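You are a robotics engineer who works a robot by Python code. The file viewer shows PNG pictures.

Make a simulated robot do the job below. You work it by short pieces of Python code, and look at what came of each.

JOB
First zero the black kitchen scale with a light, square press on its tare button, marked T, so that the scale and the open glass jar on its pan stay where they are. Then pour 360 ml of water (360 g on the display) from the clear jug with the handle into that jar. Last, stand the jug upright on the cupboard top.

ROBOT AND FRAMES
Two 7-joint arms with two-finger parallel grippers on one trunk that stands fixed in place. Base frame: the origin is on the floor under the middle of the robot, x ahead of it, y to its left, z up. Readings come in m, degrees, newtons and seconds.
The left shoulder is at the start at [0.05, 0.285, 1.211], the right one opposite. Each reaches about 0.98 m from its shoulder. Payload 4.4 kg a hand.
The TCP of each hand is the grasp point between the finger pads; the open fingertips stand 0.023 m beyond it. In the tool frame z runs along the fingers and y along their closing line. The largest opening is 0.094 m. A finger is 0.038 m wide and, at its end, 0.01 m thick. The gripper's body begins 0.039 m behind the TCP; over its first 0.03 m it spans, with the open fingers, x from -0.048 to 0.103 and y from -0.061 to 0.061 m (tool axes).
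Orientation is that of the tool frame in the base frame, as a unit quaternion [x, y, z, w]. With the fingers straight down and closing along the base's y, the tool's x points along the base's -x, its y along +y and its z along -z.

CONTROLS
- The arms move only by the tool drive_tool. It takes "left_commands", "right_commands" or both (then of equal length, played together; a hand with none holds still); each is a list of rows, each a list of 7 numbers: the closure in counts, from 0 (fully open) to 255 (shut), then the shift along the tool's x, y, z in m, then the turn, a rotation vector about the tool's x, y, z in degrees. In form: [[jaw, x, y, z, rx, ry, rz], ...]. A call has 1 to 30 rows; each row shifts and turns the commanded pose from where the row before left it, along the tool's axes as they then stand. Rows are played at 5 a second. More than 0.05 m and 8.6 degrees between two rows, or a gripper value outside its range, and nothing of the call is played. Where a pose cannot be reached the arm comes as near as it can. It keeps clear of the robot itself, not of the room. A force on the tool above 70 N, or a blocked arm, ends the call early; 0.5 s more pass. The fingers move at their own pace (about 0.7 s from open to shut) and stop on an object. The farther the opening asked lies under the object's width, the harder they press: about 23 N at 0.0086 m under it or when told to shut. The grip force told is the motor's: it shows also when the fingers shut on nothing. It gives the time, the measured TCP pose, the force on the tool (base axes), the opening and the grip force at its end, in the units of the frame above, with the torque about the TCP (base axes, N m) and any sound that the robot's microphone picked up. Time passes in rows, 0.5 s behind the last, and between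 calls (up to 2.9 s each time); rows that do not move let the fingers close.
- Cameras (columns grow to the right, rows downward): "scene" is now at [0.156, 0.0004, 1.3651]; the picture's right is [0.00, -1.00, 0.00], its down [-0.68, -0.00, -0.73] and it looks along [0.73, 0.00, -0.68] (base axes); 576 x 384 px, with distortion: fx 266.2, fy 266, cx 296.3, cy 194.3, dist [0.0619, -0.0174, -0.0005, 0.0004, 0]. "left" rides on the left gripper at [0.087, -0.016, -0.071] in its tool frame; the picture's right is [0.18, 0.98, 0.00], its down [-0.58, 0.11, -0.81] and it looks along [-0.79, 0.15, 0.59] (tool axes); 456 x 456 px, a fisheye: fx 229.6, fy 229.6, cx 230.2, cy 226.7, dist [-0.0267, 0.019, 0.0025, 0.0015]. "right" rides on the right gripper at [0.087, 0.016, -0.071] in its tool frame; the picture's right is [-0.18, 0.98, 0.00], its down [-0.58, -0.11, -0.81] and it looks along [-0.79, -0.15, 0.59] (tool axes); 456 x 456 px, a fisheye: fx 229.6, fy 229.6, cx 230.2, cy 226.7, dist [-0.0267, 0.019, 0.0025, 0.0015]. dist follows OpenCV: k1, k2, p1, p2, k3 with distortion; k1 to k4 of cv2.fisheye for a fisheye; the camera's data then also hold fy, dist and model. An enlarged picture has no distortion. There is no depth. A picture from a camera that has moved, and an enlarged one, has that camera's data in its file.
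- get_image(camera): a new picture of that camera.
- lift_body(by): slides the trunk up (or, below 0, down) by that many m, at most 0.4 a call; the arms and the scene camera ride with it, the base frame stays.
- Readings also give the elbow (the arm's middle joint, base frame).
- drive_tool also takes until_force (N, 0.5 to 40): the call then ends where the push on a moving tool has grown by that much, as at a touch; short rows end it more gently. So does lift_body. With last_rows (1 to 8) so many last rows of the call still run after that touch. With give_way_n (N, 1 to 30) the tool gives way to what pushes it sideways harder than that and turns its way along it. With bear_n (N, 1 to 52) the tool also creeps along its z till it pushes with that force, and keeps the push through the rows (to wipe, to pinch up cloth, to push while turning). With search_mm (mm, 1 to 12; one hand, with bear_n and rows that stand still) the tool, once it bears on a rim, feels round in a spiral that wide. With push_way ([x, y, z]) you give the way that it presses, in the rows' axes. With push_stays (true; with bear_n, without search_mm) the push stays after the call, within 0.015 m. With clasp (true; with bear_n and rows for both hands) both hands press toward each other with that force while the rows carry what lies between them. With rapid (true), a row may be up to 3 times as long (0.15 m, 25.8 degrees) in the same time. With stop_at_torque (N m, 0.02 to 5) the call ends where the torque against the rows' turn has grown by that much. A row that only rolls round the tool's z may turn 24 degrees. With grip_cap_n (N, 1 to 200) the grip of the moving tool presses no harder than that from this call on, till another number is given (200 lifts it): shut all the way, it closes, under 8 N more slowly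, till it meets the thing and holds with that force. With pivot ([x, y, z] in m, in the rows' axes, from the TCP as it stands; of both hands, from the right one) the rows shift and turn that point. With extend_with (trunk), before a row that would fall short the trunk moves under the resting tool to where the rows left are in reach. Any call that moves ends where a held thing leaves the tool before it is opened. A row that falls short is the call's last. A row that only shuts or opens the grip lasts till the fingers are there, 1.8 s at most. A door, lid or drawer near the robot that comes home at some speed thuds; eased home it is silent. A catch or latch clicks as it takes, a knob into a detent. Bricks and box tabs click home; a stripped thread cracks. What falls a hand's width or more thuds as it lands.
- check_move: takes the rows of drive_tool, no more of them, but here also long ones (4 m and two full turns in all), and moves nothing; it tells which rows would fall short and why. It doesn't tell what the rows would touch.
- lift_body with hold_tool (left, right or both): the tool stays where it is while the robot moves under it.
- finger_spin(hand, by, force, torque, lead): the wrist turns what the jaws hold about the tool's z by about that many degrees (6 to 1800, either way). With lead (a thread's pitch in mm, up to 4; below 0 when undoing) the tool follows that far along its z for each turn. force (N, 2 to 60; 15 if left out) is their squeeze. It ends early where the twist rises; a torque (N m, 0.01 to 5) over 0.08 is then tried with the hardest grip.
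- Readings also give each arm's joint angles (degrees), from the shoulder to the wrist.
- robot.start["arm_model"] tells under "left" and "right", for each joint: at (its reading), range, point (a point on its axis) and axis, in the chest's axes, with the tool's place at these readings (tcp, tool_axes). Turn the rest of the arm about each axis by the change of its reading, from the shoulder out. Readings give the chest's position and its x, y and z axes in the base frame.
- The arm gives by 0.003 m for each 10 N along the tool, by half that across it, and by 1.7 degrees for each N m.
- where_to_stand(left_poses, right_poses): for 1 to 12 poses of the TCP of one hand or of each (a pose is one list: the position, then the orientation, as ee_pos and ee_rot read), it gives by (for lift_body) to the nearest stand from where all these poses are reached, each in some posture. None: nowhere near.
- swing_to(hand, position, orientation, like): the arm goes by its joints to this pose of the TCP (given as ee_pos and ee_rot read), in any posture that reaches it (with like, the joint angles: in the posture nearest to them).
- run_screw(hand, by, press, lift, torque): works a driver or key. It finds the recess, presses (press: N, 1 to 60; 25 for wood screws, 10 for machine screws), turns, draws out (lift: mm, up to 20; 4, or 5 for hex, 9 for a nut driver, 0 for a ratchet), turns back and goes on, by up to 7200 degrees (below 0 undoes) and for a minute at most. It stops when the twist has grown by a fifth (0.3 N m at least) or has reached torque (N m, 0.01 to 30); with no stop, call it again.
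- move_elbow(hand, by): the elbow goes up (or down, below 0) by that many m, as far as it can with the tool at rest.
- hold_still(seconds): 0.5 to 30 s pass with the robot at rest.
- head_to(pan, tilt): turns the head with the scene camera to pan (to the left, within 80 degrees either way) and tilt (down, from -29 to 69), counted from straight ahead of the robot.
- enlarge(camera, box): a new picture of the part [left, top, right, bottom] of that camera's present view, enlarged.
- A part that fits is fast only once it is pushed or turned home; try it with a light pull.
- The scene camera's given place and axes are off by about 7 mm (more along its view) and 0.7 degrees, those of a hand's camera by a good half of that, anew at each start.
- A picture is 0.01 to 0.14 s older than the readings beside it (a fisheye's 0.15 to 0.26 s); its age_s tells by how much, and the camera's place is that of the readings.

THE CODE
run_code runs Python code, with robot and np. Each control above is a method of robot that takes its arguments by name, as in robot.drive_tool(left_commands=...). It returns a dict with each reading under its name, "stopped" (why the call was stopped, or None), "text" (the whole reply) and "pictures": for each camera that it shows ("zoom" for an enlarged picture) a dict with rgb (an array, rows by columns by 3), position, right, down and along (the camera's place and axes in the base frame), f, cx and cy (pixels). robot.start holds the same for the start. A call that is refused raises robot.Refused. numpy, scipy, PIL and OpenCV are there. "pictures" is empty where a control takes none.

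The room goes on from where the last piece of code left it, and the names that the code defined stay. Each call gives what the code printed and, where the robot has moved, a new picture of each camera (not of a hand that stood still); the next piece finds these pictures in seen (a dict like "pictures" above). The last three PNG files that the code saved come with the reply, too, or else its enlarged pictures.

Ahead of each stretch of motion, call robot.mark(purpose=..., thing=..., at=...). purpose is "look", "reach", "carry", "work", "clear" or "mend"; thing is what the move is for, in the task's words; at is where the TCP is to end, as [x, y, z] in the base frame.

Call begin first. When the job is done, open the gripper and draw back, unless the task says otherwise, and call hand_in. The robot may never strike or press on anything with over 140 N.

Request:
begin()

```text
The code runs in /workdir/runs/start0.
time_s: 0.0
left_ee_pos: [0.618, -0.0047, 1.2141]
left_ee_rot: [0.001, 1.0, 0.0, 0.0]
left_ft_force: [-0.5, -1.2, 0.9]
left_moment: [0.02, 0.02, -0.01]
left_grip_width: 0.0938
left_gripper_force: 0.1
left_joint angles: [88.4, 8.2, -63.7, 79.0, 82.9, -115.2, 68.9]
left_elbow: [0.4677, 0.3283, 1.2091]
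right_ee_pos: [0.3958, -0.5628, 1.213]
right_ee_rot: [0.001, 1.0, 0.0, 0.0]
right_ft_force: [-0.9, 0.0, 0.7]
right_moment: [-0.04, 0.0, -0.01]
right_grip_width: 0.0942
right_gripper_force: 0.0
right_joint angles: [-12.5, 87.5, 39.3, 115.2, -80.2, 115.2, -153.7]
right_elbow: [0.0635, -0.703, 1.2015]
trunk travel left (down, up): [-0.291, 0.273]
chest position: [-0.001, -0.0002, 1.2122]
chest axes: [[1.0, 0.0, 0.0], [0.0, 1.0, 0.0], [0.0, 0.0, 1.0]]
head pan, tilt: [0.3, 43.2]
at 0 s; pictures: scene, right, left
```

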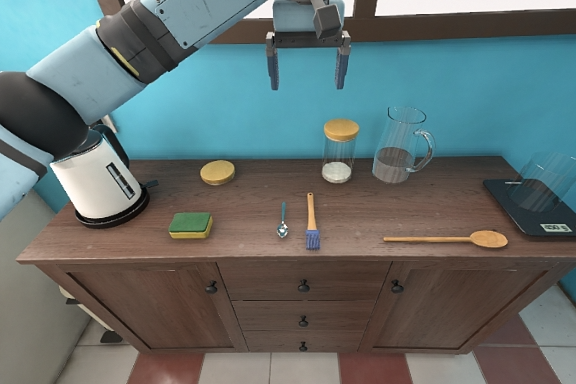

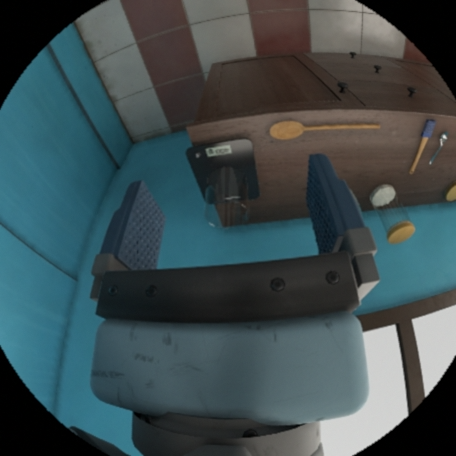

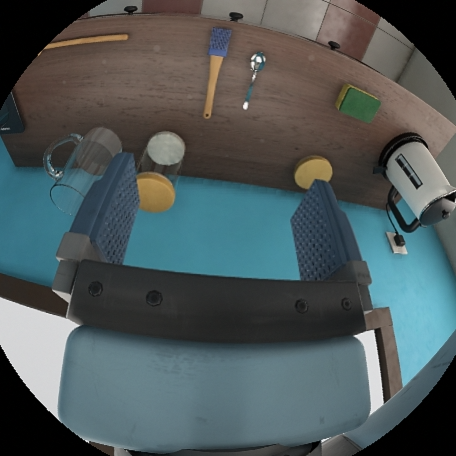

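```python
import json
from PIL import Image
s=robot.start
for k,v in s.items():
    if k not in('pictures','text'): print(k,v)
for c,p in s['pictures'].items():
    print(c,{k:v for k,v in p.items() if k!='rgb'})
r=robot.enlarge(camera='scene',box=[356,90,456,190]); z1=r['pictures']['zoom']; print({k:v for k,v in z1.items() if k!='rgb'}, z1['rgb'].shape)
r=robot.enlarge(camera='scene',box=[466,140,576,250]); z2=r['pictures']['zoom']
r=robot.enlarge(camera='right',box=[175,130,275,230]); z3=r['pictures']['zoom']
```

```text
stopped None
time_s 0.0
left_ee_pos [0.618, -0.0047, 1.2141]
left_ee_rot [0.001, 1.0, 0.0, 0.0]
left_ft_force [-0.5, -1.2, 0.9]
left_moment [0.02, 0.02, -0.01]
left_grip_width 0.0938
left_gripper_force 0.1
left_joint angles [88.4, 8.2, -63.7, 79.0, 82.9, -115.2, 68.9]
left_elbow [0.4677, 0.3283, 1.2091]
right_ee_pos [0.3958, -0.5628, 1.213]
right_ee_rot [0.001, 1.0, 0.0, 0.0]
right_ft_force [-0.9, 0.0, 0.7]
right_moment [-0.04, 0.0, -0.01]
right_grip_width 0.0942
right_gripper_force 0.0
right_joint angles [-12.5, 87.5, 39.3, 115.2, -80.2, 115.2, -153.7]
right_elbow [0.0635, -0.703, 1.2015]
trunk travel left (down, up) [-0.291, 0.273]
chest position [-0.001, -0.0002, 1.2122]
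chest axes [[1.0, 0.0, 0.0], [0.0, 1.0, 0.0], [0.0, 0.0, 1.0]]
head pan, tilt [0.3, 43.2]
arm_model {'left': {'at': [88.36, 8.2, -63.74, 79.01, 82.94, -115.17, 68.86], 'range': [[-66.0, 170.0], [-23.0, 147.0], [-147.0, 147.0], [2.0, 144.0], [-164.0, 164.0], [-115.0, 115.0], [-172.0, 172.0]], 'point': [[0.05, 0.2094, 0.0], [0.05, 0.285, 0.0], [0.1747, 0.303, -0.0036], [0.4683, 0.3271, -0.0031], [0.529, 0.2253, 0.0491], [0.6179, -0.0043, 0.1647], [0.6179, -0.0043, 0.1097]], 'axis': [[0.0, -1.0, 0.0], [0.0286, 0.0, 0.9996], [-0.9894, -0.1426, 0.0283], [0.0374, -0.4379, -0.8983], [-0.3266, 0.8442, -0.4251], [-0.9326, -0.3608, 0.0001], [0.0002, -0.0001, 1.0]], 'slides': [False, False, False, False, False, False, False], 'tcp': [0.6179, -0.0043, 0.0027], 'tool_axes': [[-1.0, -0.0002, 0.0002], [-0.0002, 1.0, 0.0001], [-0.0002, 0.0001, -1.0]]}, 'right': {'at': [-12.54, 87.51, 39.33, 115.24, -80.23, 115.16, -153.73], 'range': [[-66.0, 170.0], [-23.0, 147.0], [-147.0, 147.0], [2.0, 144.0], [-164.0, 164.0], [-115.0, 115.0], [-172.0, 172.0]], 'point': [[0.05, -0.2094, 0.0], [0.05, -0.285, 0.0], [0.0488, -0.4109, -0.0053], [0.0639, -0.7052, -0.0088], [0.1752, -0.6721, 0.0487], [0.3959, -0.5631, 0.1644], [0.3959, -0.5631, 0.1094]], 'axis': [[0.0, -1.0, 0.0], [-0.9762, 0.0, 0.217], [-0.0094, -0.9991, -0.0424], [-0.451, -0.0336, 0.8919], [0.8113, 0.401, 0.4253], [-0.4431, 0.8965, 0.0], [0.0001, 0.0001, -1.0]], 'slides': [False, False, False, False, False, False, False], 'tcp': [0.3959, -0.563, 0.0024], 'tool_axes': [[-1.0, -0.0005, -0.0001], [-0.0005, 1.0, 0.0001], [0.0001, 0.0001, -1.0]]}}
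scene {'position': array([1.5600e-01, 4.0000e-04, 1.3651e+00]), 'right': array([ 0.0047, -1.    ,  0.    ]), 'down': array([-0.6847, -0.0032, -0.7288]), 'along': array([ 0.7288,  0.0034, -0.6847]), 'f': 266.2, 'cx': 296.3, 'cy': 194.3, 'fy': 266.0, 'dist': array([ 0.0619, -0.0174, -0.0005,  0.0004,  0.    ]), 'model': 'radial', 'age_s': 0.044}
right {'position': array([ 0.3078, -0.5476,  1.2839]), 'right': array([1.839e-01, 9.829e-01, 4.000e-04]), 'down': array([ 0.5806, -0.1089,  0.807 ]), 'along': array([ 0.7932, -0.1481, -0.5906]), 'f': 229.6, 'cx': 230.2, 'cy': 226.7, 'fy': 229.6, 'dist': array([-0.0267,  0.019 ,  0.0025,  0.0015]), 'model': 'fisheye', 'age_s': 0.198}
left {'position': array([ 0.5299, -0.0203,  1.2842]), 'right': array([-1.854e-01,  9.827e-01,  6.000e-04]), 'down': array([0.5829, 0.1096, 0.8051]), 'along': array([ 0.7911,  0.1496, -0.5931]), 'f': 229.6, 'cx': 230.2, 'cy': 226.7, 'fy': 229.6, 'dist': array([-0.0267,  0.019 ,  0.0025,  0.0015]), 'model': 'fisheye', 'age_s': 0.204}
{'position': array([1.5600e-01, 4.0000e-04, 1.3651e+00]), 'right': array([ 0.0047, -1.    ,  0.    ]), 'down': array([-0.6847, -0.0032, -0.7288]), 'along': array([ 0.7288,  0.0034, -0.6847]), 'f': 1033.5, 'cx': -130.4, 'cy': 400.2, 'age_s': 0.044} (384, 576, 3)
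at 0 s; pictures: 002_zoom.png, 003_zoom.png, 004_zoom.png
```

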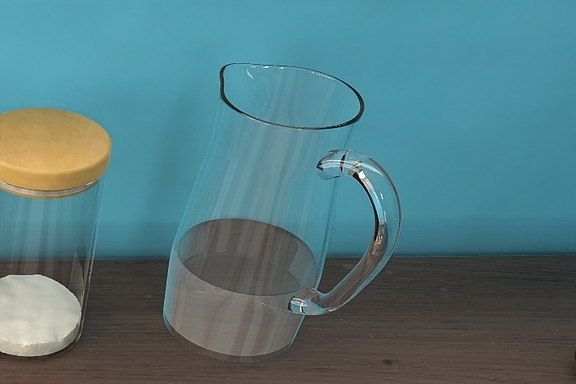

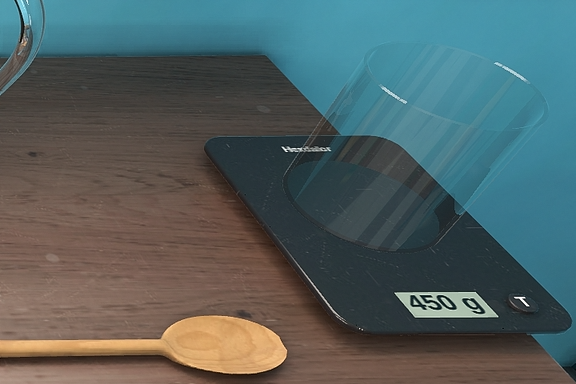

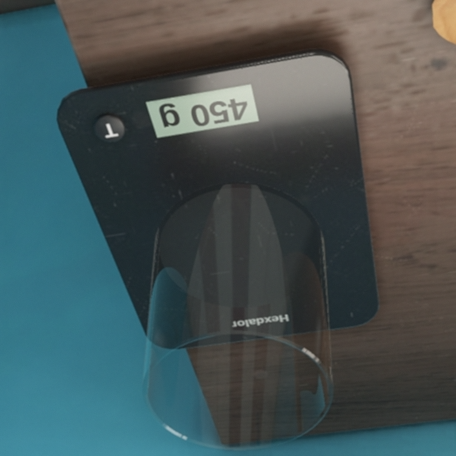

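```python
import cv2
from scipy.spatial.transform import Rotation as Rot
def ray(p,u,v):
    f=p['f']; fy=p.get('fy',f)
    K=np.array([[f,0,p['cx']],[0,fy,p['cy']],[0,0,1.]])
    pt=np.array([[[u,v]]],float)
    m=p.get('model')
    if m=='fisheye': x,y=cv2.fisheye.undistortPoints(pt,K,np.array(p['dist'],float))[0,0]
    elif m=='radial': x,y=cv2.undistortPoints(pt,K,np.array(p['dist'],float))[0,0]
    else: x,y=(u-p['cx'])/f,(v-p['cy'])/fy
    d=x*np.array(p['right'])+y*np.array(p['down'])+np.array(p['along'])
    return np.array(p['position'],float),d/np.linalg.norm(d)
def proj(p,P):
    P=np.atleast_2d(np.array(P,float))-np.array(p['position'])
    C=np.stack([P@np.array(p['right']),P@np.array(p['down']),P@np.array(p['along'])],1)
    f=p['f']; fy=p.get('fy',f)
    K=np.array([[f,0,p['cx']],[0,fy,p['cy']],[0,0,1.]])
    m=p.get('model')
    if m=='fisheye': return cv2.fisheye.projectPoints(C[None],np.zeros(3),np.zeros(3),K,np.array(p['dist'],float))[0][0]
    d=np.array(p['dist'],float) if m=='radial' else np.zeros(5)
    return cv2.projectPoints(C,np.zeros(3),np.zeros(3),K,d)[0][:,0]
def tri(*obs):
    A=np.zeros((3,3));b=np.zeros(3);rs=[]
    for p,u,v in obs:
        o,d=ray(p,u,v);M=np.eye(3)-np.outer(d,d);A+=M;b+=M@o;rs.append((o,M))
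    X=np.linalg.solve(A,b)
    return X,[round(float(np.linalg.norm(M@(X-o))),4) for o,M in rs]
def onz(p,u,v,z):
    o,d=ray(p,u,v);return o+d*(z-o[2])/d[2]
def meta(p): return {k:v for k,v in p.items() if k!='rgb'}
def zoom(c,box):
    return robot.enlarge(camera=c,box=box)['pictures']['zoom']
np.set_printoptions(precision=4,suppress=True)
print(meta(z2),meta(z3))
print('T',tri((z2,523,302),(z3,110,128)))
print('disp corners',tri((z2,395,292),(z3,259,121)),tri((z2,476,292),(z3,156,137)),tri((z2,498,317),(z3,146,101)),tri((z2,413,317),(z3,251,85)))
z4=zoom('left',[35,115,135,225]); print(meta(z4))
z5=zoom('right',[300,110,456,260]); print(meta(z5))
z6=zoom('left',[120,10,300,220]); print(meta(z6))
```

```text
{'position': array([0.156 , 0.0004, 1.3651]), 'right': array([ 0.0047, -1.    ,  0.    ]), 'down': array([-0.6847, -0.0032, -0.7288]), 'along': array([ 0.7288,  0.0034, -0.6847]), 'f': 951.1, 'cx': -444.3, 'cy': 189.2, 'age_s': 0.044} {'position': array([ 0.3078, -0.5476,  1.2839]), 'right': array([0.1839, 0.9829, 0.0004]), 'down': array([ 0.5806, -0.1089,  0.807 ]), 'along': array([ 0.7932, -0.1481, -0.5906]), 'f': 959.8, 'cx': 252.4, 'cy': 441.6, 'age_s': 0.198}
T (array([ 0.5962, -0.6787,  0.8501]), [0.0035, 0.0035])
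disp corners (array([ 0.6104, -0.6015,  0.8442]), [0.0037, 0.0037]) (array([ 0.6089, -0.6574,  0.846 ]), [0.0035, 0.0035]) (array([ 0.5863, -0.6567,  0.846 ]), [0.0038, 0.0038]) (array([ 0.5896, -0.602 ,  0.8419]), [0.004, 0.004])
{'position': array([ 0.5299, -0.0203,  1.2842]), 'right': array([-0.1854,  0.9827,  0.0006]), 'down': array([0.5829, 0.1096, 0.8051]), 'along': array([ 0.7911,  0.1496, -0.5931]), 'f': 528.4, 'cx': 689.4, 'cy': 427.2, 'age_s': 0.204}
{'position': array([ 0.3078, -0.5476,  1.2839]), 'right': array([0.1839, 0.9829, 0.0004]), 'down': array([ 0.5806, -0.1089,  0.807 ]), 'along': array([ 0.7932, -0.1481, -0.5906]), 'f': 316.3, 'cx': -100.5, 'cy': 335.9, 'age_s': 0.198}
{'position': array([ 0.5299, -0.0203,  1.2842]), 'right': array([-0.1854,  0.9827,  0.0006]), 'down': array([0.5829, 0.1096, 0.8051]), 'along': array([ 0.7911,  0.1496, -0.5931]), 'f': 292.8, 'cx': 276.7, 'cy': 464.3, 'age_s': 0.204}
at 0 s; pictures: 005_zoom.png, 006_zoom.png, 007_zoom.png
```

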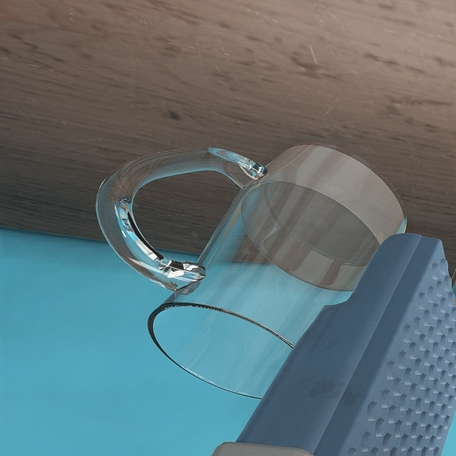

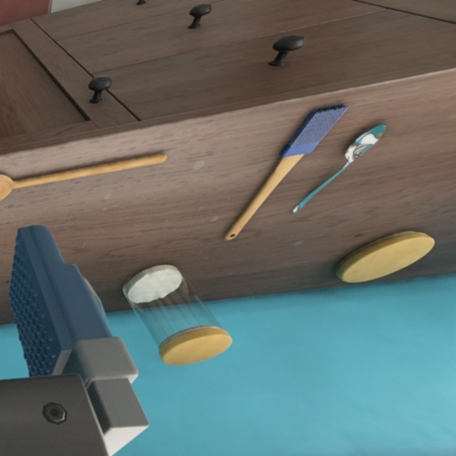

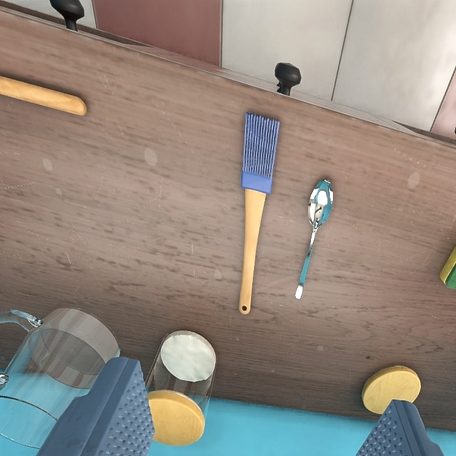

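```python
z7=zoom('scene',[260,180,400,300]); print(meta(z7))
z8=zoom('scene',[370,200,530,300]); print(meta(z8))
z9=zoom('right',[170,70,400,240]); print(meta(z9))
```

```text
{'position': array([0.156 , 0.0004, 1.3651]), 'right': array([ 0.0047, -1.    ,  0.    ]), 'down': array([-0.6847, -0.0032, -0.7288]), 'along': array([ 0.7288,  0.0034, -0.6847]), 'f': 858.6, 'cx': 180.7, 'cy': 46.0, 'age_s': 0.044}
{'position': array([0.156 , 0.0004, 1.3651]), 'right': array([ 0.0047, -1.    ,  0.    ]), 'down': array([-0.6847, -0.0032, -0.7288]), 'along': array([ 0.7288,  0.0034, -0.6847]), 'f': 1003.7, 'cx': -274.3, 'cy': -15.6, 'age_s': 0.044}
{'position': array([ 0.3078, -0.5476,  1.2839]), 'right': array([0.1839, 0.9829, 0.0004]), 'down': array([ 0.5806, -0.1089,  0.807 ]), 'along': array([ 0.7932, -0.1481, -0.5906]), 'f': 305.1, 'cx': 99.2, 'cy': 381.3, 'age_s': 0.198}
at 0 s; pictures: 008_zoom.png, 009_zoom.png, 010_zoom.png
```

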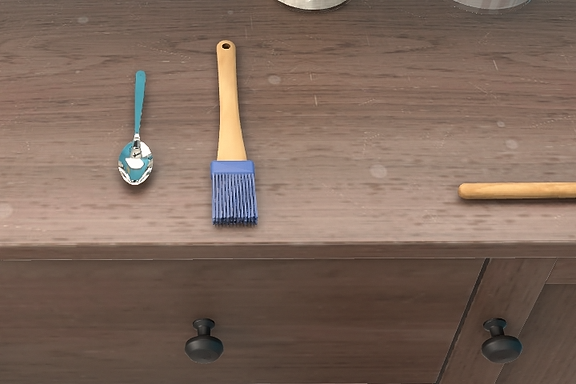

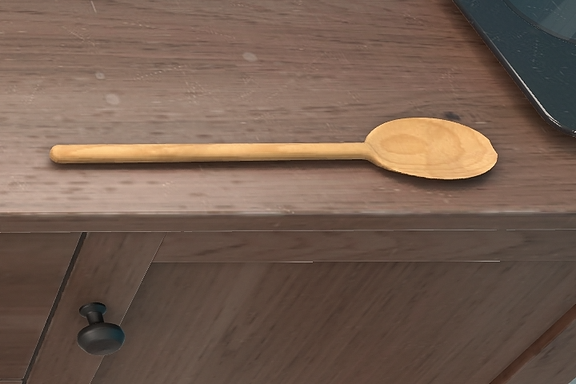

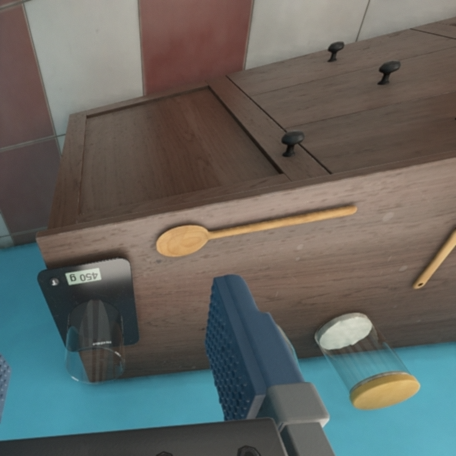

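```python
print('hole',tri((z7,226,46),(z6,245,308),(z5,232,235)))
print('spot1',tri((z7,379,171),(z6,151,157),(z5,201,164)))
print('spot2',tri((z7,512,145),(z6,47,165)))
print('spoon end',tri((z7,459,191),(z6,87,107),(z5,167,158)))
robot.mark(purpose='look',thing='scale, jar and jug',at=[0.396,-0.563,1.213])
r=robot.head_to(pan=-38,tilt=36); print(r['text'])
S1=robot.get_image(camera='scene')['pictures']['scene']; print(meta(S1))
```

```text
hole (array([ 0.7582, -0.0329,  0.8065]), [0.0089, 0.0072, 0.0024])
spot1 (array([ 0.6118, -0.1551,  0.8019]), [0.0095, 0.0069, 0.0037])
spot2 (array([ 0.6524, -0.2875,  0.7774]), [0.0043, 0.0043])
spoon end (array([ 0.5867, -0.2136,  0.8088]), [0.0101, 0.0068, 0.0047])
time_s: 1.4
left_ee_pos: [0.6179, -0.0047, 1.2141]
left_ee_rot: [0.001, 1.0, 0.0, 0.0]
left_ft_force: [0.9, 0.4, -0.3]
left_moment: [0.02, -0.01, -0.01]
left_grip_width: 0.0938
left_gripper_force: 0.1
left_joint angles: [88.4, 8.2, -63.7, 79.0, 82.9, -115.2, 68.9]
left_elbow: [0.4677, 0.3283, 1.2091]
right_ee_pos: [0.3958, -0.5629, 1.213]
right_ee_rot: [0.001, 1.0, 0.0, 0.0]
right_ft_force: [-0.3, -0.4, 0.9]
right_moment: [0.03, 0.01, -0.01]
right_grip_width: 0.0942
right_gripper_force: 0.0
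right_joint angles: [-12.5, 87.5, 39.3, 115.2, -80.2, 115.2, -153.7]
right_elbow: [0.0635, -0.703, 1.2015]
trunk travel left (down, up): [-0.291, 0.273]
chest position: [-0.001, -0.0002, 1.2122]
chest axes: [[1.0, 0.0, 0.0], [0.0, 1.0, 0.0], [0.0, 0.0, 1.0]]
head pan, tilt: [-38.1, 36.1]
{'position': array([ 0.1414, -0.058 ,  1.3765]), 'right': array([-0.6169, -0.787 ,  0.    ]), 'down': array([-0.4636,  0.3634, -0.8081]), 'along': array([ 0.636 , -0.4985, -0.589 ]), 'f': 266.2, 'cx': 296.3, 'cy': 194.3, 'fy': 266.0, 'dist': array([ 0.0619, -0.0174, -0.0005,  0.0004,  0.    ]), 'model': 'radial', 'age_s': 0.03}
at 1 s; pictures: scene
```

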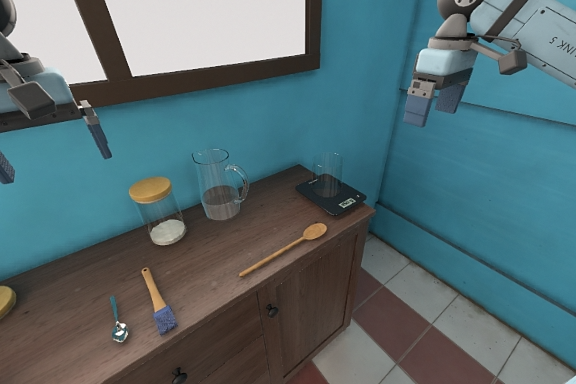

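```python
a1=zoom('scene',[165,140,285,225]); print(meta(a1))
a2=zoom('scene',[280,145,385,220]); print(meta(a2))
a3=zoom('scene',[100,200,340,360]); print(meta(a3))
def up(p,name,s=2):
    Image.fromarray(p['rgb']).resize((p['rgb'].shape[1]*s,p['rgb'].shape[0]*s),Image.LANCZOS).save(name)
up(a1,'a1.png');up(a2,'a2.png');up(a3,'a3.png')
```

```text
{'position': array([ 0.1414, -0.058 ,  1.3765]), 'right': array([-0.6169, -0.787 ,  0.    ]), 'down': array([-0.4636,  0.3634, -0.8081]), 'along': array([ 0.636 , -0.4985, -0.589 ]), 'f': 1204.5, 'cx': 606.6, 'cy': 245.0, 'age_s': 0.03}
{'position': array([ 0.1414, -0.058 ,  1.3765]), 'right': array([-0.6169, -0.787 ,  0.    ]), 'down': array([-0.4636,  0.3634, -0.8081]), 'along': array([ 0.636 , -0.4985, -0.589 ]), 'f': 1365.2, 'cx': 103.8, 'cy': 252.1, 'age_s': 0.03}
{'position': array([ 0.1414, -0.058 ,  1.3765]), 'right': array([-0.6169, -0.787 ,  0.    ]), 'down': array([-0.4636,  0.3634, -0.8081]), 'along': array([ 0.636 , -0.4985, -0.589 ]), 'f': 652.2, 'cx': 468.7, 'cy': -13.9, 'age_s': 0.03}
at 1 s; pictures: a1.png, a2.png, a3.png
```

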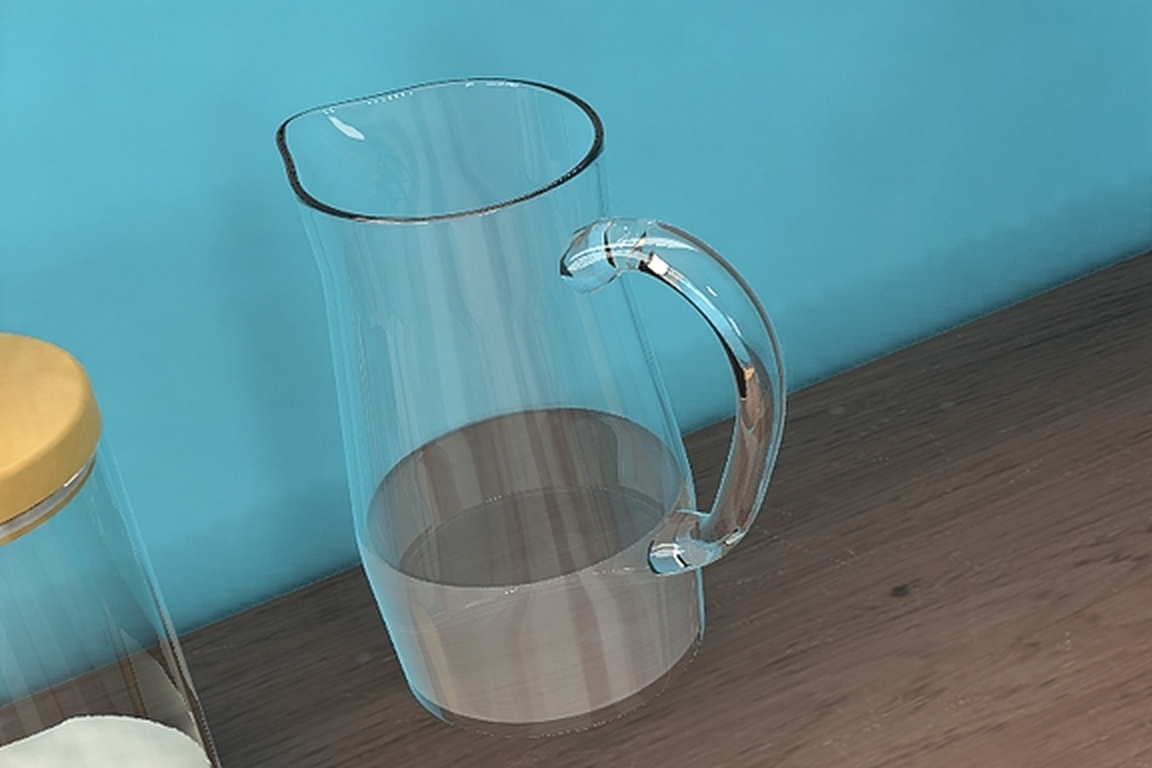

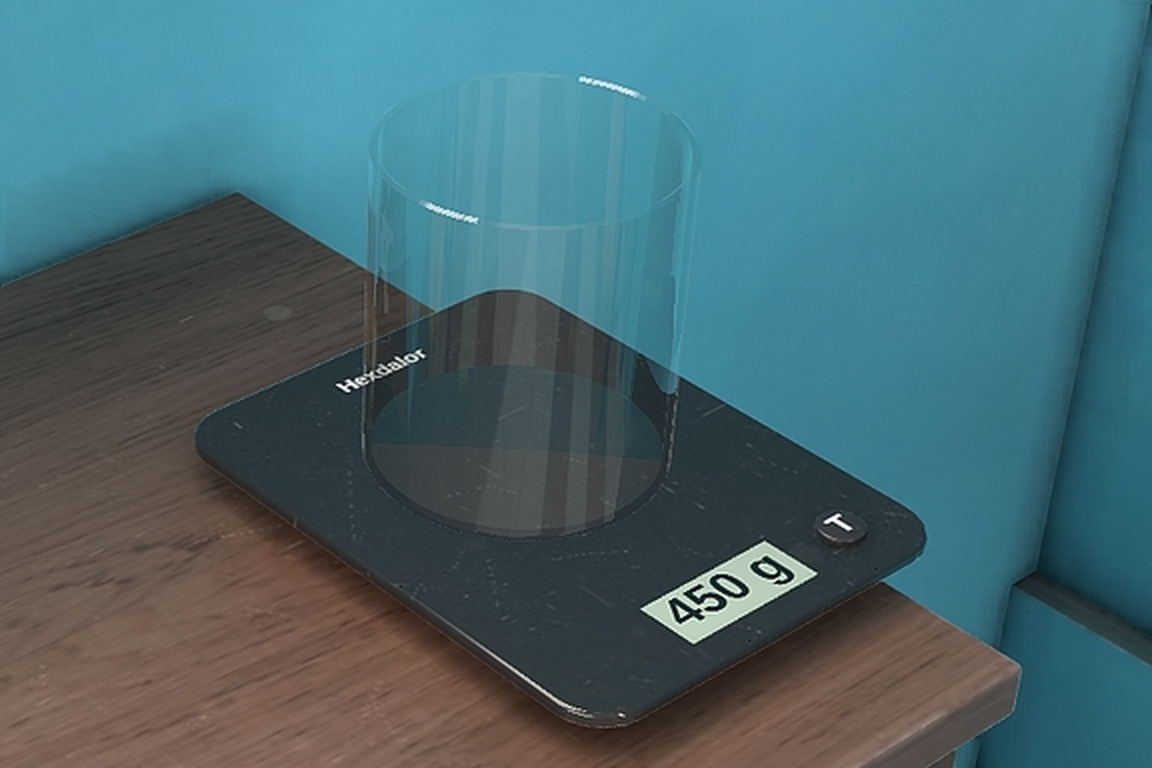

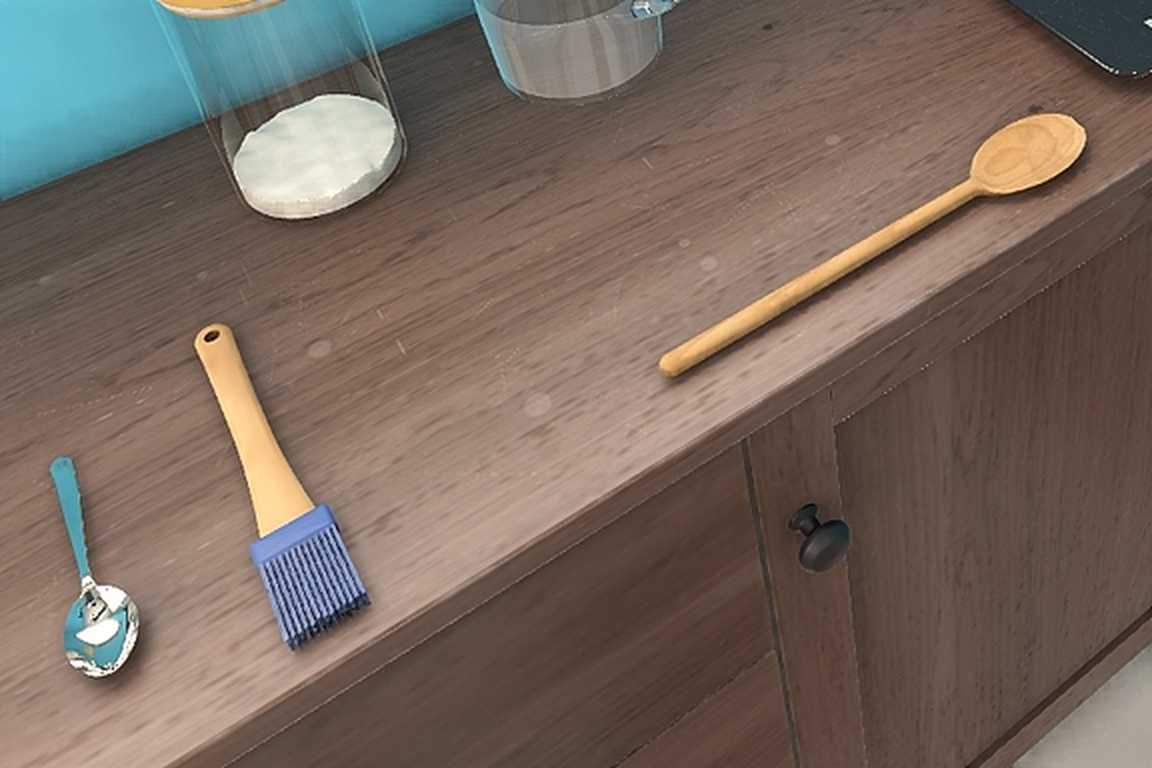

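```python
from scipy.optimize import least_squares
def h(U,V,s=2): return ((U+.5)/s-.5,(V+.5)/s-.5)
for p in (z1,z2,z7,z8,a1,a2,a3,S1): p['cam']='scene'
for p in (z3,z5,z9): p['cam']='right'
for p in (z4,z6): p['cam']='left'
def zoom(c,box):
    p=robot.enlarge(camera=c,box=box)['pictures']['zoom'];p['cam']=c;return p
OFF={c:np.zeros(6) for c in('scene','right','left')}
def cor(p,off=None):
    o=(off or OFF)[p['cam']]
    Rm=np.stack([p['right'],p['down'],p['along']],1)
    U,_,Vt=np.linalg.svd(Rm);Rm=U@Vt
    R2=Rm@Rot.from_rotvec(o[3:]).as_matrix()
    q=dict(p);q['position']=np.array(p['position'])+Rm@o[:3];q['right'],q['down'],q['along']=R2.T
    return q
OBS={
'T':[(z2,523,301),(z3,110.5,129),(a2,*h(840,523))],
'd1':[(z2,395,292),(z3,259,121),(a2,*h(640,608))],
'd2':[(z2,476,292),(z3,156,137),(a2,*h(765,541))],
'd3':[(z2,498,317),(z3,146,101),(a2,*h(818,574))],
'd4':[(z2,413,317),(z3,251,85),(a2,*h(693,643))],
'hole':[(z7,226,46),(z6,245,308),(z5,232,235),(a3,*h(212,336))],
'spot1':[(z7,379,171),(z6,151,157),(z5,201,164),(a3,*h(538,404))],
'spot2':[(z7,512,145),(z6,47,165),(a3,*h(709,263)),(z8,113,99)],
'spend':[(z7,459,191),(z6,87,107),(z5,167,158),(a3,*h(661,369))],
'corner':[(z9,37,238),(a2,*h(1019,665))],
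'H':[(z2,283,149),(z3,289,318),(a2,*h(339,389))],
'r':[(z2,331,149),(z3,232,324),(a2,*h(426,352))],
'knot':[(z4,174,115),(a1,*h(900,591)),(z2,33,154),(z1,443,362)],
'tsp':[(z7,141,71),(z6,298,298),(z5,293,212),(a3,*h(61,458))],
}
TABLE=['spot1','spot2','corner','knot']
LEVEL=[TABLE,['d1','d2','d3','d4','H','r']]
def bundle():
    global OFF,PT
    names=list(OBS);cams=['scene','right','left']
    X0=np.concatenate([OFF[c] for c in cams]+[tri(*[(cor(p),u,v) for p,u,v in OBS[n]])[0] for n in names])
    def unpack(X): return {c:X[6*i:6*i+6] for i,c in enumerate(cams)},{n:X[18+3*i:21+3*i] for i,n in enumerate(names)}
    def res(X,show=False):
        off,P=unpack(X);r=[]
        for c in cams:
            k=1 if c=='scene' else .55
            r+=list(off[c][:3]/(np.array([.004,.004,.007])*k))+list(off[c][3:]/np.radians(.5*k))
        for n in names:
            e=[proj(cor(p,off),P[n])[0]-[u,v] for p,u,v in OBS[n]]
            if show: print(n,P[n],np.round(np.ravel(e),1))
            r+=list(np.ravel(e)/1.0)
        for L in LEVEL:
            zs=np.array([P[n][2] for n in L]);r+=list((zs-zs.mean())/.0007)
        return np.array(r)
    s=least_squares(res,X0,loss='soft_l1',x_scale=.01,f_scale=1.5)
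    OFF,PT=unpack(s.x);res(s.x,True)
    for c in cams: print(c,OFF[c][:3],np.degrees(OFF[c][3:]))
bundle()
```

```text
T [ 0.6228 -0.6885  0.8184] [ 0.2  0.4  0.1  0.4 -0.1  0.2]
d1 [ 0.635  -0.6047  0.8155] [-0.9  0.1 -0.4 -0.3  0.2 -0.3]
d2 [ 0.635  -0.6651  0.815 ] [ 0.   0.   0.2 -0.1  0.2 -0.3]
d3 [ 0.6109 -0.6643  0.8151] [ 0.4  0.2  0.1  0.1 -0.4  0. ]
d4 [ 0.6118 -0.6047  0.8149] [ 1.  -0.2  0.1 -0.4 -1.1 -0.2]
hole [ 0.7637 -0.0233  0.8058] [-0.2  0.1 -0.1  0.   0.1  0.3  0.2  0.1]
spot1 [ 0.6172 -0.1453  0.7994] [-0.2 -0.1  0.3 -0.6 -0.5  0.4  0.  -0. ]
spot2 [ 0.6458 -0.2632  0.7992] [ 0.3 -1.   1.4 -0.9  0.1  0.   0.3 -0. ]
spend [ 0.5919 -0.2042  0.8053] [-0.2 -0.3 -0.8  0.6  0.1 -1.4  0.   0.3]
corner [ 0.5484 -0.6957  0.7993] [ 0.2 -0.3  0.  -0.2]
H [ 0.7992 -0.6129  0.8152] [-0.4  0.  -0.   0.1  0.4 -0. ]
r [ 0.7978 -0.654   0.8153] [ 0.2  0.6 -0.2  0.4 -0.6  0.3]
knot [ 0.813  -0.4081  0.7995] [  0.1   0.2   1.   -0.3   0.9   0.1 -53.8   0.1]
tsp [0.7369 0.0566 0.7994] [ 0.   0.3 -0.4  0.4  0.3  0.5  0.1  0.3]
scene [-0.0077 -0.0029  0.0091] [ 0.4219 -0.6071  0.5737]
right [-0.0002 -0.     -0.0033] [-0.1328  0.0049  0.1499]
left [ 0.0013 -0.0008  0.0027] [-0.0167  0.2057  0.2464]
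at 1 s; pictures: none, as the robot has not moved
```

```python
OBS['knot']=OBS['knot'][:3]
bundle()
def fitcircle(obs,x0,fixz=None):
    def res(x):
        z=x[2] if fixz is None else fixz
        t=np.linspace(0,2*np.pi,1500);C=np.stack([x[0]+x[3]*np.cos(t),x[1]+x[3]*np.sin(t),z+0*t],1)
        r=[]
        for p,pts in obs:
            q=proj(cor(p),C)
            for pt in pts:
                i=np.argmin(((q-pt)**2).sum(1));tg=q[(i+1)%1499]-q[i-1 if i>0 else -2];n=np.array([tg[1],-tg[0]])/np.linalg.norm(tg)
                r.append((np.array(pt)-q[i])@n)
        return np.array(r)
    s=least_squares(res,x0,diff_step=1e-4,x_scale=.01);return s.x,np.round(s.fun,1)
rim_a2=[h(*q) for q in [(368,150),(421,203),(478,221),(540,229),(640,211),(702,155),(645,96),(580,77),(520,72),(430,91)]]
rim_z2=[(381,87),(407,102),(495,63),(529,80),(549,108),(480,131),(366,58),(420,42)]
rim_z3=[(303,349),(319,362),(166,428),(186,439),(333,392),(235,335),(144,390),(240,449)]
print(fitcircle([(a2,rim_a2),(z2,rim_z2),(z3,rim_z3)],[.72,-.63,.93,.055]))
base_a2=[h(*q) for q in [(365,465),(400,510),(460,533),(520,538),(590,529),(650,500),(672,460)]]
print(fitcircle([(a2,base_a2)],[.72,-.63,.815,.055],fixz=.815))
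for q in [(193,440),(600,730),(929,540),(510,289),(300,525),(750,660),(760,412),(330,358)]: print('scale',onz(cor(a2),*h(*q),.815))
print('back corner',onz(cor(a2),*h(237,192),.7995))
# jug
base_a1=[h(*q) for q in [(412,700),(445,725),(500,737),(550,738),(610,725),(670,692),(703,640)]]
print('jug base',fitcircle([(a1,base_a1)],[.82,-.28,.8,.055],fixz=.7995))
w_a1=[h(*q) for q in [(368,525),(400,570),(470,586),(550,580),(630,550),(682,480),(650,430),(560,407),(470,425),(400,468)]]
w_z1=[(178,250),(200,280),(240,294),(280,294),(316,268),(295,237),(240,218),(200,225)]
w_z4=[(242,210),(255,188),(285,181),(330,196),(370,230),(260,250),(300,278),(340,291)]
print('water',fitcircle([(a1,w_a1),(z1,w_z1),(z4,w_z4)],[.82,-.28,.86,.055]))
r_a1=[h(*q) for q in [(330,210),(400,221),(480,212),(560,182),(600,135),(575,97),(520,81)]]
r_z1=[(250,117),(300,128),(345,124),(363,106),(345,82),(315,71)]
r_z4=[(150,322),(160,307),(200,305),(250,320),(290,344),(165,352),(200,378)]
print('jug rim',fitcircle([(a1,r_a1),(z1,r_z1),(z4,r_z4)],[.82,-.28,1.0,.045]))
up(z1,'z1.png');up(z4,'z4.png');up(z3,'z3.png')
```

```text
T [ 0.6224 -0.6883  0.8191] [ 0.2  0.4  0.1  0.4 -0.1  0.1]
d1 [ 0.6347 -0.6046  0.8161] [-0.9  0.1 -0.4 -0.3  0.3 -0.4]
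d2 [ 0.6347 -0.665   0.8156] [-0.   0.   0.2 -0.1  0.2 -0.3]
d3 [ 0.6106 -0.6642  0.8157] [ 0.4  0.2  0.1  0.1 -0.3 -0. ]
d4 [ 0.6115 -0.6046  0.8155] [ 1.  -0.2  0.2 -0.4 -1.  -0.2]
hole [ 0.7635 -0.0233  0.8063] [-0.2  0.2 -0.2  0.1  0.2  0.3  0.2  0. ]
spot1 [ 0.6171 -0.1453  0.7998] [-0.3 -0.1  0.3 -0.6 -0.6  0.4  0.  -0. ]
spot2 [ 0.6458 -0.2633  0.7995] [ 0.2 -1.   1.2 -0.9  0.2 -0.   0.2 -0.1]
spend [ 0.5919 -0.2042  0.8056] [-0.3 -0.4 -0.8  0.5  0.  -1.3  0.1  0.3]
corner [ 0.5483 -0.6957  0.7996] [ 0.1 -0.3  0.  -0.2]
H [ 0.7988 -0.6128  0.8159] [-0.5  0.1 -0.   0.1  0.5 -0. ]
r [ 0.7974 -0.6539  0.816 ] [ 0.2  0.6 -0.3  0.4 -0.5  0.3]
knot [ 0.813  -0.4076  0.7998] [0.2 0.2 0.3 0.  0.  0.2]
tsp [0.7366 0.0566 0.7999] [-0.   0.3 -0.4  0.5  0.4  0.5  0.1  0.2]
scene [-0.0079 -0.0028  0.0087] [ 0.4431 -0.594   0.5732]
right [-0.0003 -0.     -0.0036] [-0.1498  0.011   0.1529]
left [ 0.0011 -0.0008  0.0026] [-0.0066  0.2597  0.2256]
(array([ 0.7265, -0.6342,  0.9399,  0.054 ]), array([-2.1, -0.5, -0.1, -0.6,  1.1, -1.5, -0.2, -0.2, -0.4,  1.6, -0.8,
        1.2,  0.9, -1.6, -0.9, -3.1,  0.2,  0.4,  0.7,  0.8,  0.6,  1. ,
       -0.6,  3.4,  0.2,  1.2]))
(array([ 0.7308, -0.6376,  0.815 ,  0.056 ]), array([ 1. , -1.6, -0.8,  0.6,  1.1,  0.2, -0.5]))
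scale [ 0.8076 -0.5505  0.815 ]
scale [ 0.5991 -0.5509  0.815 ]
scale [ 0.6002 -0.7091  0.815 ]
scale [ 0.8123 -0.7118  0.815 ]
scale [ 0.7427 -0.5474  0.815 ]
scale [ 0.5936 -0.6132  0.815 ]
scale [ 0.6907 -0.723   0.815 ]
scale [ 0.8185 -0.6246  0.815 ]
back corner [ 0.9634 -0.6944  0.7995]
jug base (array([ 0.8692, -0.2897,  0.8   ,  0.0562]), array([-0.6,  0.2,  1.3,  0.2, -0.7, -1.1,  0.7]))
water (array([ 0.8692, -0.2905,  0.8675,  0.0551]), array([-0.1, -0.5,  0.9,  0.3, -1. , -1. , -0.3, -1.6, -0.4,  1.4,  0. ,
       -0.9,  0.2,  1.4,  1.4,  0.5, -1.3,  0.9,  0.6,  0.8, -1.5, -0.8,
        0.5, -0.8,  0.5, -0.1]))
jug rim (array([-0.6039, -0.503 ,  1.0135,  1.4601]), array([ -7.9,  10.8,  21.9,  22.8,   8.2, -14. , -31.5,   4.3,  19.8,
        19.4,   2.7, -22.5, -35.8,   9.1,  24.5,  27.9,  14. ,  -9.7,
       -20.3, -45.1]))
at 1 s; pictures: z1.png, z4.png, z3.png
```

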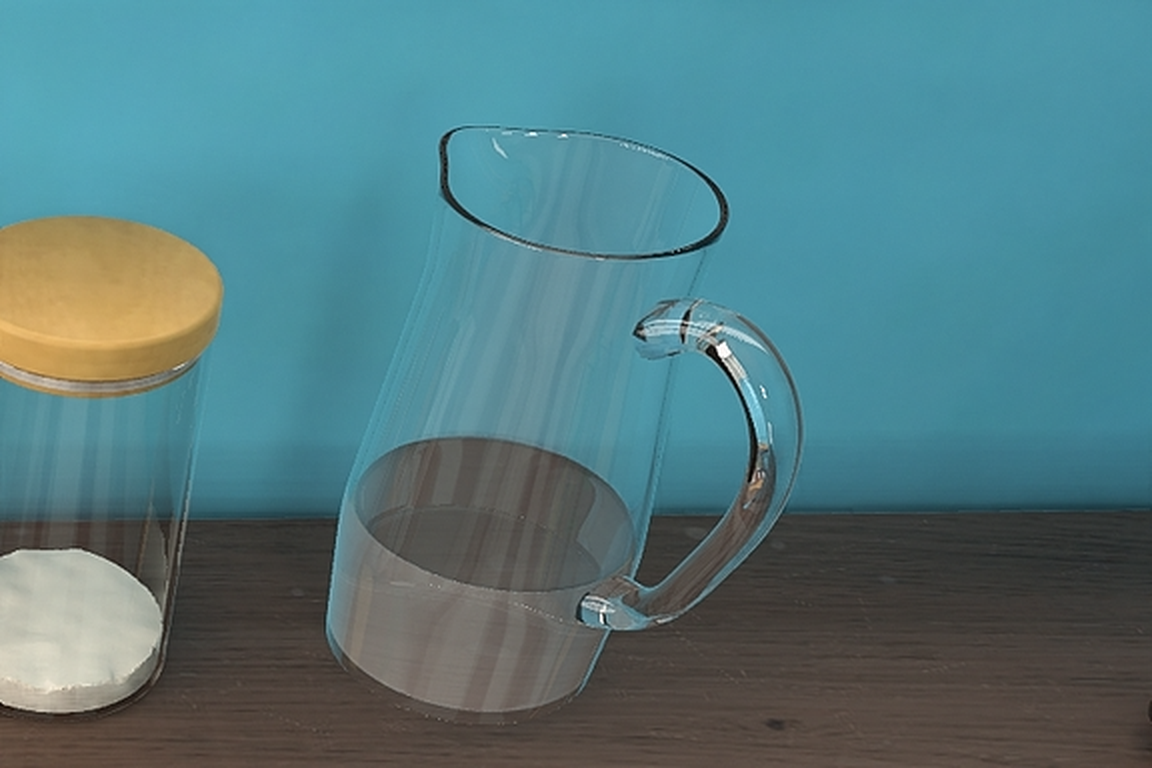

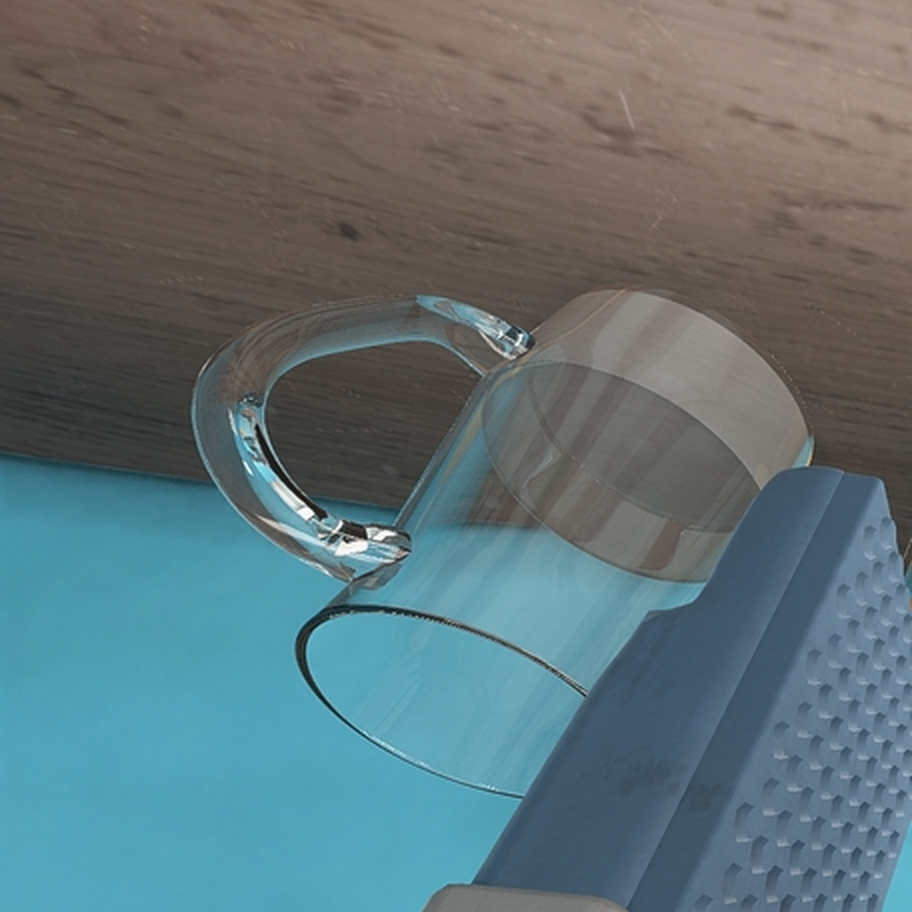

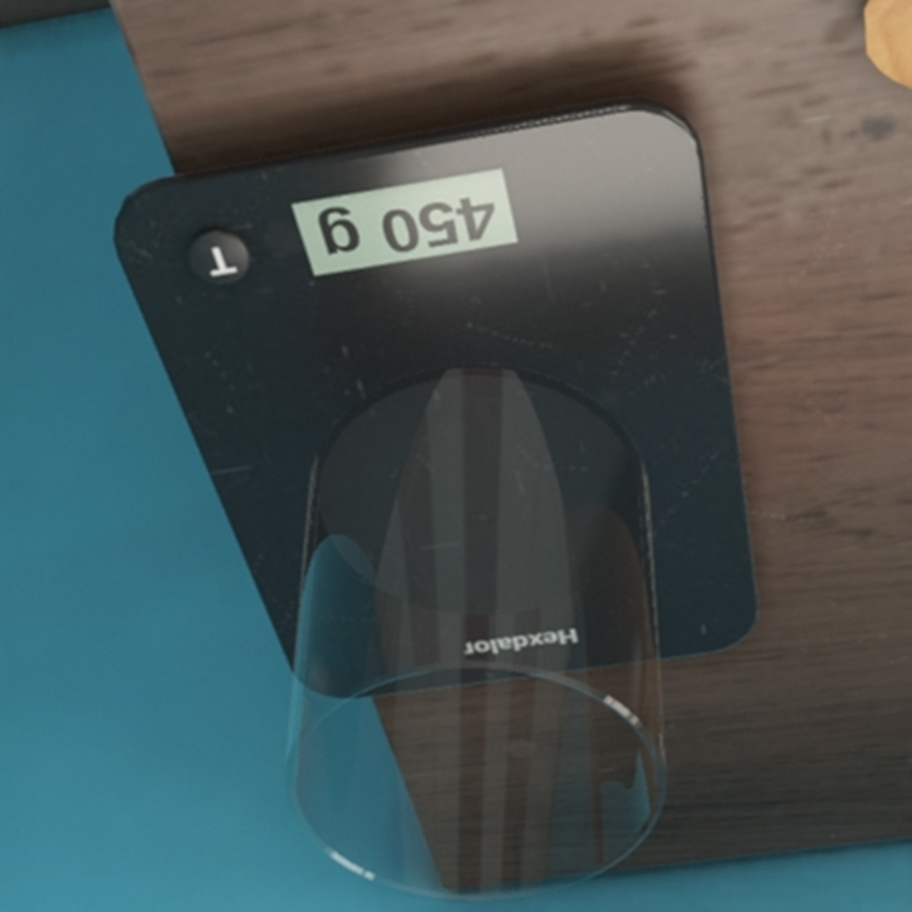

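```python
x,e=fitcircle([(a1,r_a1),(z1,r_z1),(z4,r_z4)],[.869,-.29,1.01,.048]);print(x,e)
JC=np.array([.8692,-.2902,.7997]);zr=x[2]
for p,pts in((a1,[(277,138),(283,123),(300,113),(330,105),(285,165),(295,192)]),(z1,[(440,145),(447,131),(465,125),(500,126),(440,175)])):
    for q in pts:
        X=onz(cor(p),*h(*q),zr)-JC;print(q,X,np.hypot(*X[:2]).round(4),np.degrees(np.arctan2(X[1],X[0])).round(1))
A,e=tri((cor(a1),*h(585,262)),(cor(z1),*h(655,333)),(cor(z4),*h(388,553)));print(A,e,np.degrees(np.arctan2(*(A-JC)[1::-1])))
A,e=tri((cor(a1),*h(668,548)),(cor(z1),*h(598,603)),(cor(z4),*h(508,355)));print(A,e,np.degrees(np.arctan2(*(A-JC)[1::-1])))
cl={ 'a1':(a1,[(630,245),(680,258),(725,305),(755,360),(760,420),(745,490),(725,535),(690,545)]),
 'z1':(z1,[(700,323),(745,350),(772,400),(777,450),(755,515),(705,570),(660,604),(625,604)]),
 'z4':(z4,[(340,548),(290,515),(250,470),(228,410),(250,362),(320,333),(400,318),(460,322)])}
def onplane(p,u,v,az):
    n=np.array([-np.sin(az),np.cos(az),0]);o,d=ray(cor(p),u,v);X=o+d*((JC-o)@n)/(d@n)-JC
    return np.array([X@np.array([np.cos(az),np.sin(az),0]),X[2]])
from PIL import ImageDraw
im=Image.new('RGB',(1500,700),'white');dr=ImageDraw.Draw(im)
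for i,az in enumerate([-115,-120,-125,-130,-135]):
    for (k,(p,pts)),c in zip(cl.items(),['red','green','blue']):
        P=np.array([onplane(p,*h(*q),np.radians(az)) for q in pts])
        dr.line([(i*300+a*2500-50,650-b*2500) for a,b in P],fill=c,width=2)
        if az==-125: print(k,P.round(3).tolist())
    dr.text((i*300+100,20),str(az),fill='black')
im.save('hp.png')
```

```text
[ 0.8678 -0.29    1.0091  0.049 ] [-0.5 -0.5 -0.3 -0.3  0.2  0.2 -0.2 -0.7  0.1 -0.3  0.8 -0.5  0.   0.5
 -1.3  0.4  1.1  1.2  0.3 -0.8]
(277, 138) [0.0406 0.0418 0.2094] 0.0583 45.9
(283, 123) [0.05   0.0363 0.2094] 0.0618 36.0
(300, 113) [0.0536 0.0291 0.2094] 0.061 28.5
(330, 105) [0.0529 0.019  0.2094] 0.0562 19.7
(285, 165) [0.0202 0.0467 0.2094] 0.0509 66.6
(295, 192) [0.0002 0.051  0.2094] 0.051 89.7
(440, 145) [0.0379 0.043  0.2094] 0.0573 48.6
(447, 131) [0.0498 0.0375 0.2094] 0.0623 37.0
(465, 125) [0.0548 0.0294 0.2094] 0.0621 28.2
(500, 126) [0.0536 0.0163 0.2094] 0.056 17.0
(440, 175) [0.0132 0.049  0.2094] 0.0507 74.9
[ 0.8253 -0.3121  0.9763] [0.0002, 0.0009, 0.0007] -153.5418987718447
[ 0.8176 -0.3202  0.8607] [0.0011, 0.0009, 0.002] -149.80570734233746
a1 [[0.053, 0.169], [0.069, 0.164], [0.082, 0.144], [0.09, 0.122], [0.088, 0.096], [0.079, 0.066], [0.069, 0.046], [0.056, 0.042]]
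z1 [[0.053, 0.172], [0.07, 0.166], [0.085, 0.151], [0.093, 0.132], [0.094, 0.103], [0.084, 0.073], [0.072, 0.052], [0.06, 0.046]]
z4 [[0.058, 0.167], [0.074, 0.163], [0.089, 0.153], [0.105, 0.133], [0.11, 0.109], [0.104, 0.08], [0.092, 0.051], [0.078, 0.035]]
at 1 s; pictures: hp.png
```

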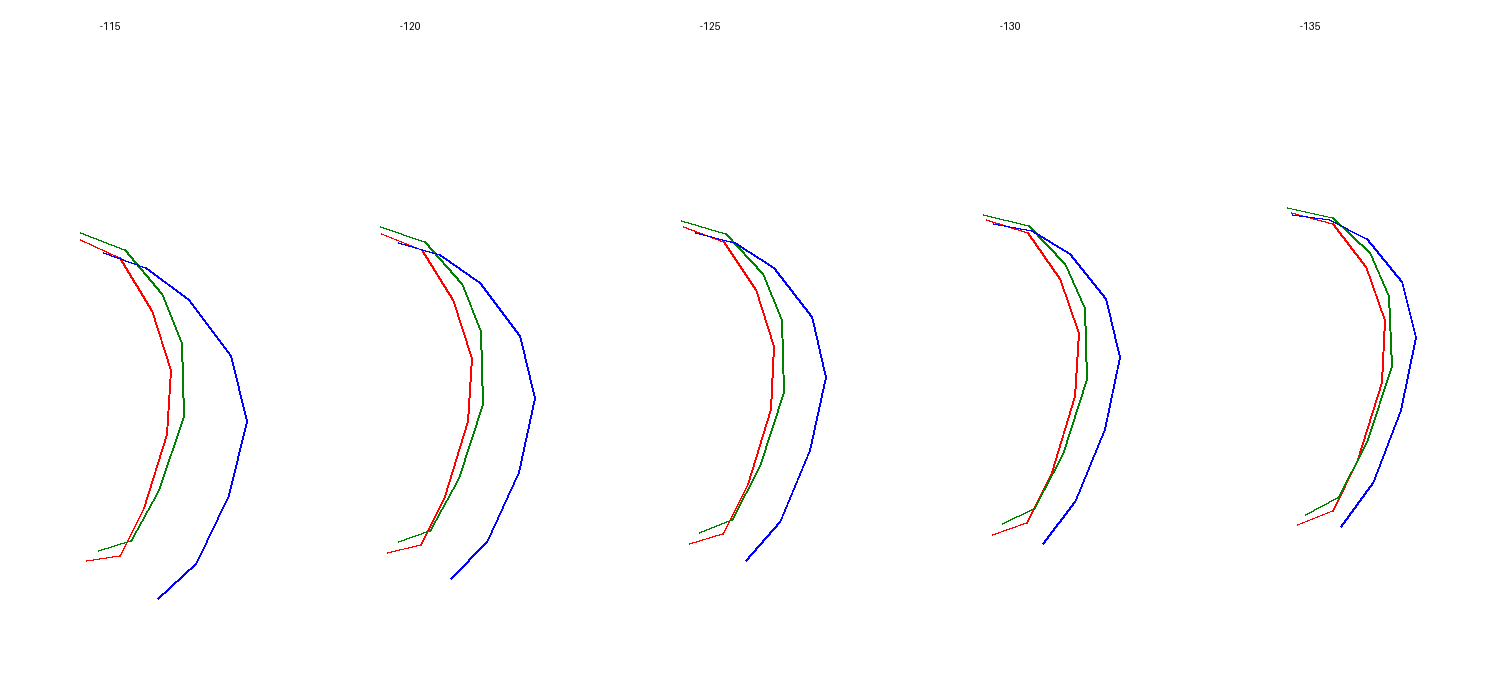

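```python
im=Image.new('RGB',(1500,700),'white');dr=ImageDraw.Draw(im)
for i,az in enumerate([-141,-144,-147,-150,-153]):
    for (k,(p,pts)),c in zip(cl.items(),['red','green','blue']):
        P=np.array([onplane(p,*h(*q),np.radians(az)) for q in pts])
        dr.line([(i*300+a*2500-50,650-b*2500) for a,b in P],fill=c,width=2)
        if az==-147: print(k,P.round(3).tolist())
    dr.text((i*300+100,20),str(az),fill='black')
im.save('hp.png')
g1=zoom('scene',[380,0,576,135]);up(g1,'g1.png')
g2=zoom('scene',[0,20,150,200]);up(g2,'g2.png')
```

```text
a1 [[0.064, 0.183], [0.082, 0.181], [0.096, 0.166], [0.104, 0.146], [0.103, 0.122], [0.093, 0.09], [0.081, 0.068], [0.066, 0.061]]
z1 [[0.06, 0.184], [0.08, 0.182], [0.095, 0.17], [0.104, 0.154], [0.105, 0.127], [0.094, 0.096], [0.082, 0.073], [0.068, 0.064]]
z4 [[0.058, 0.183], [0.073, 0.183], [0.087, 0.178], [0.1, 0.164], [0.105, 0.143], [0.1, 0.115], [0.089, 0.084], [0.077, 0.065]]
at 1 s; pictures: hp.png, g1.png, g2.png
```

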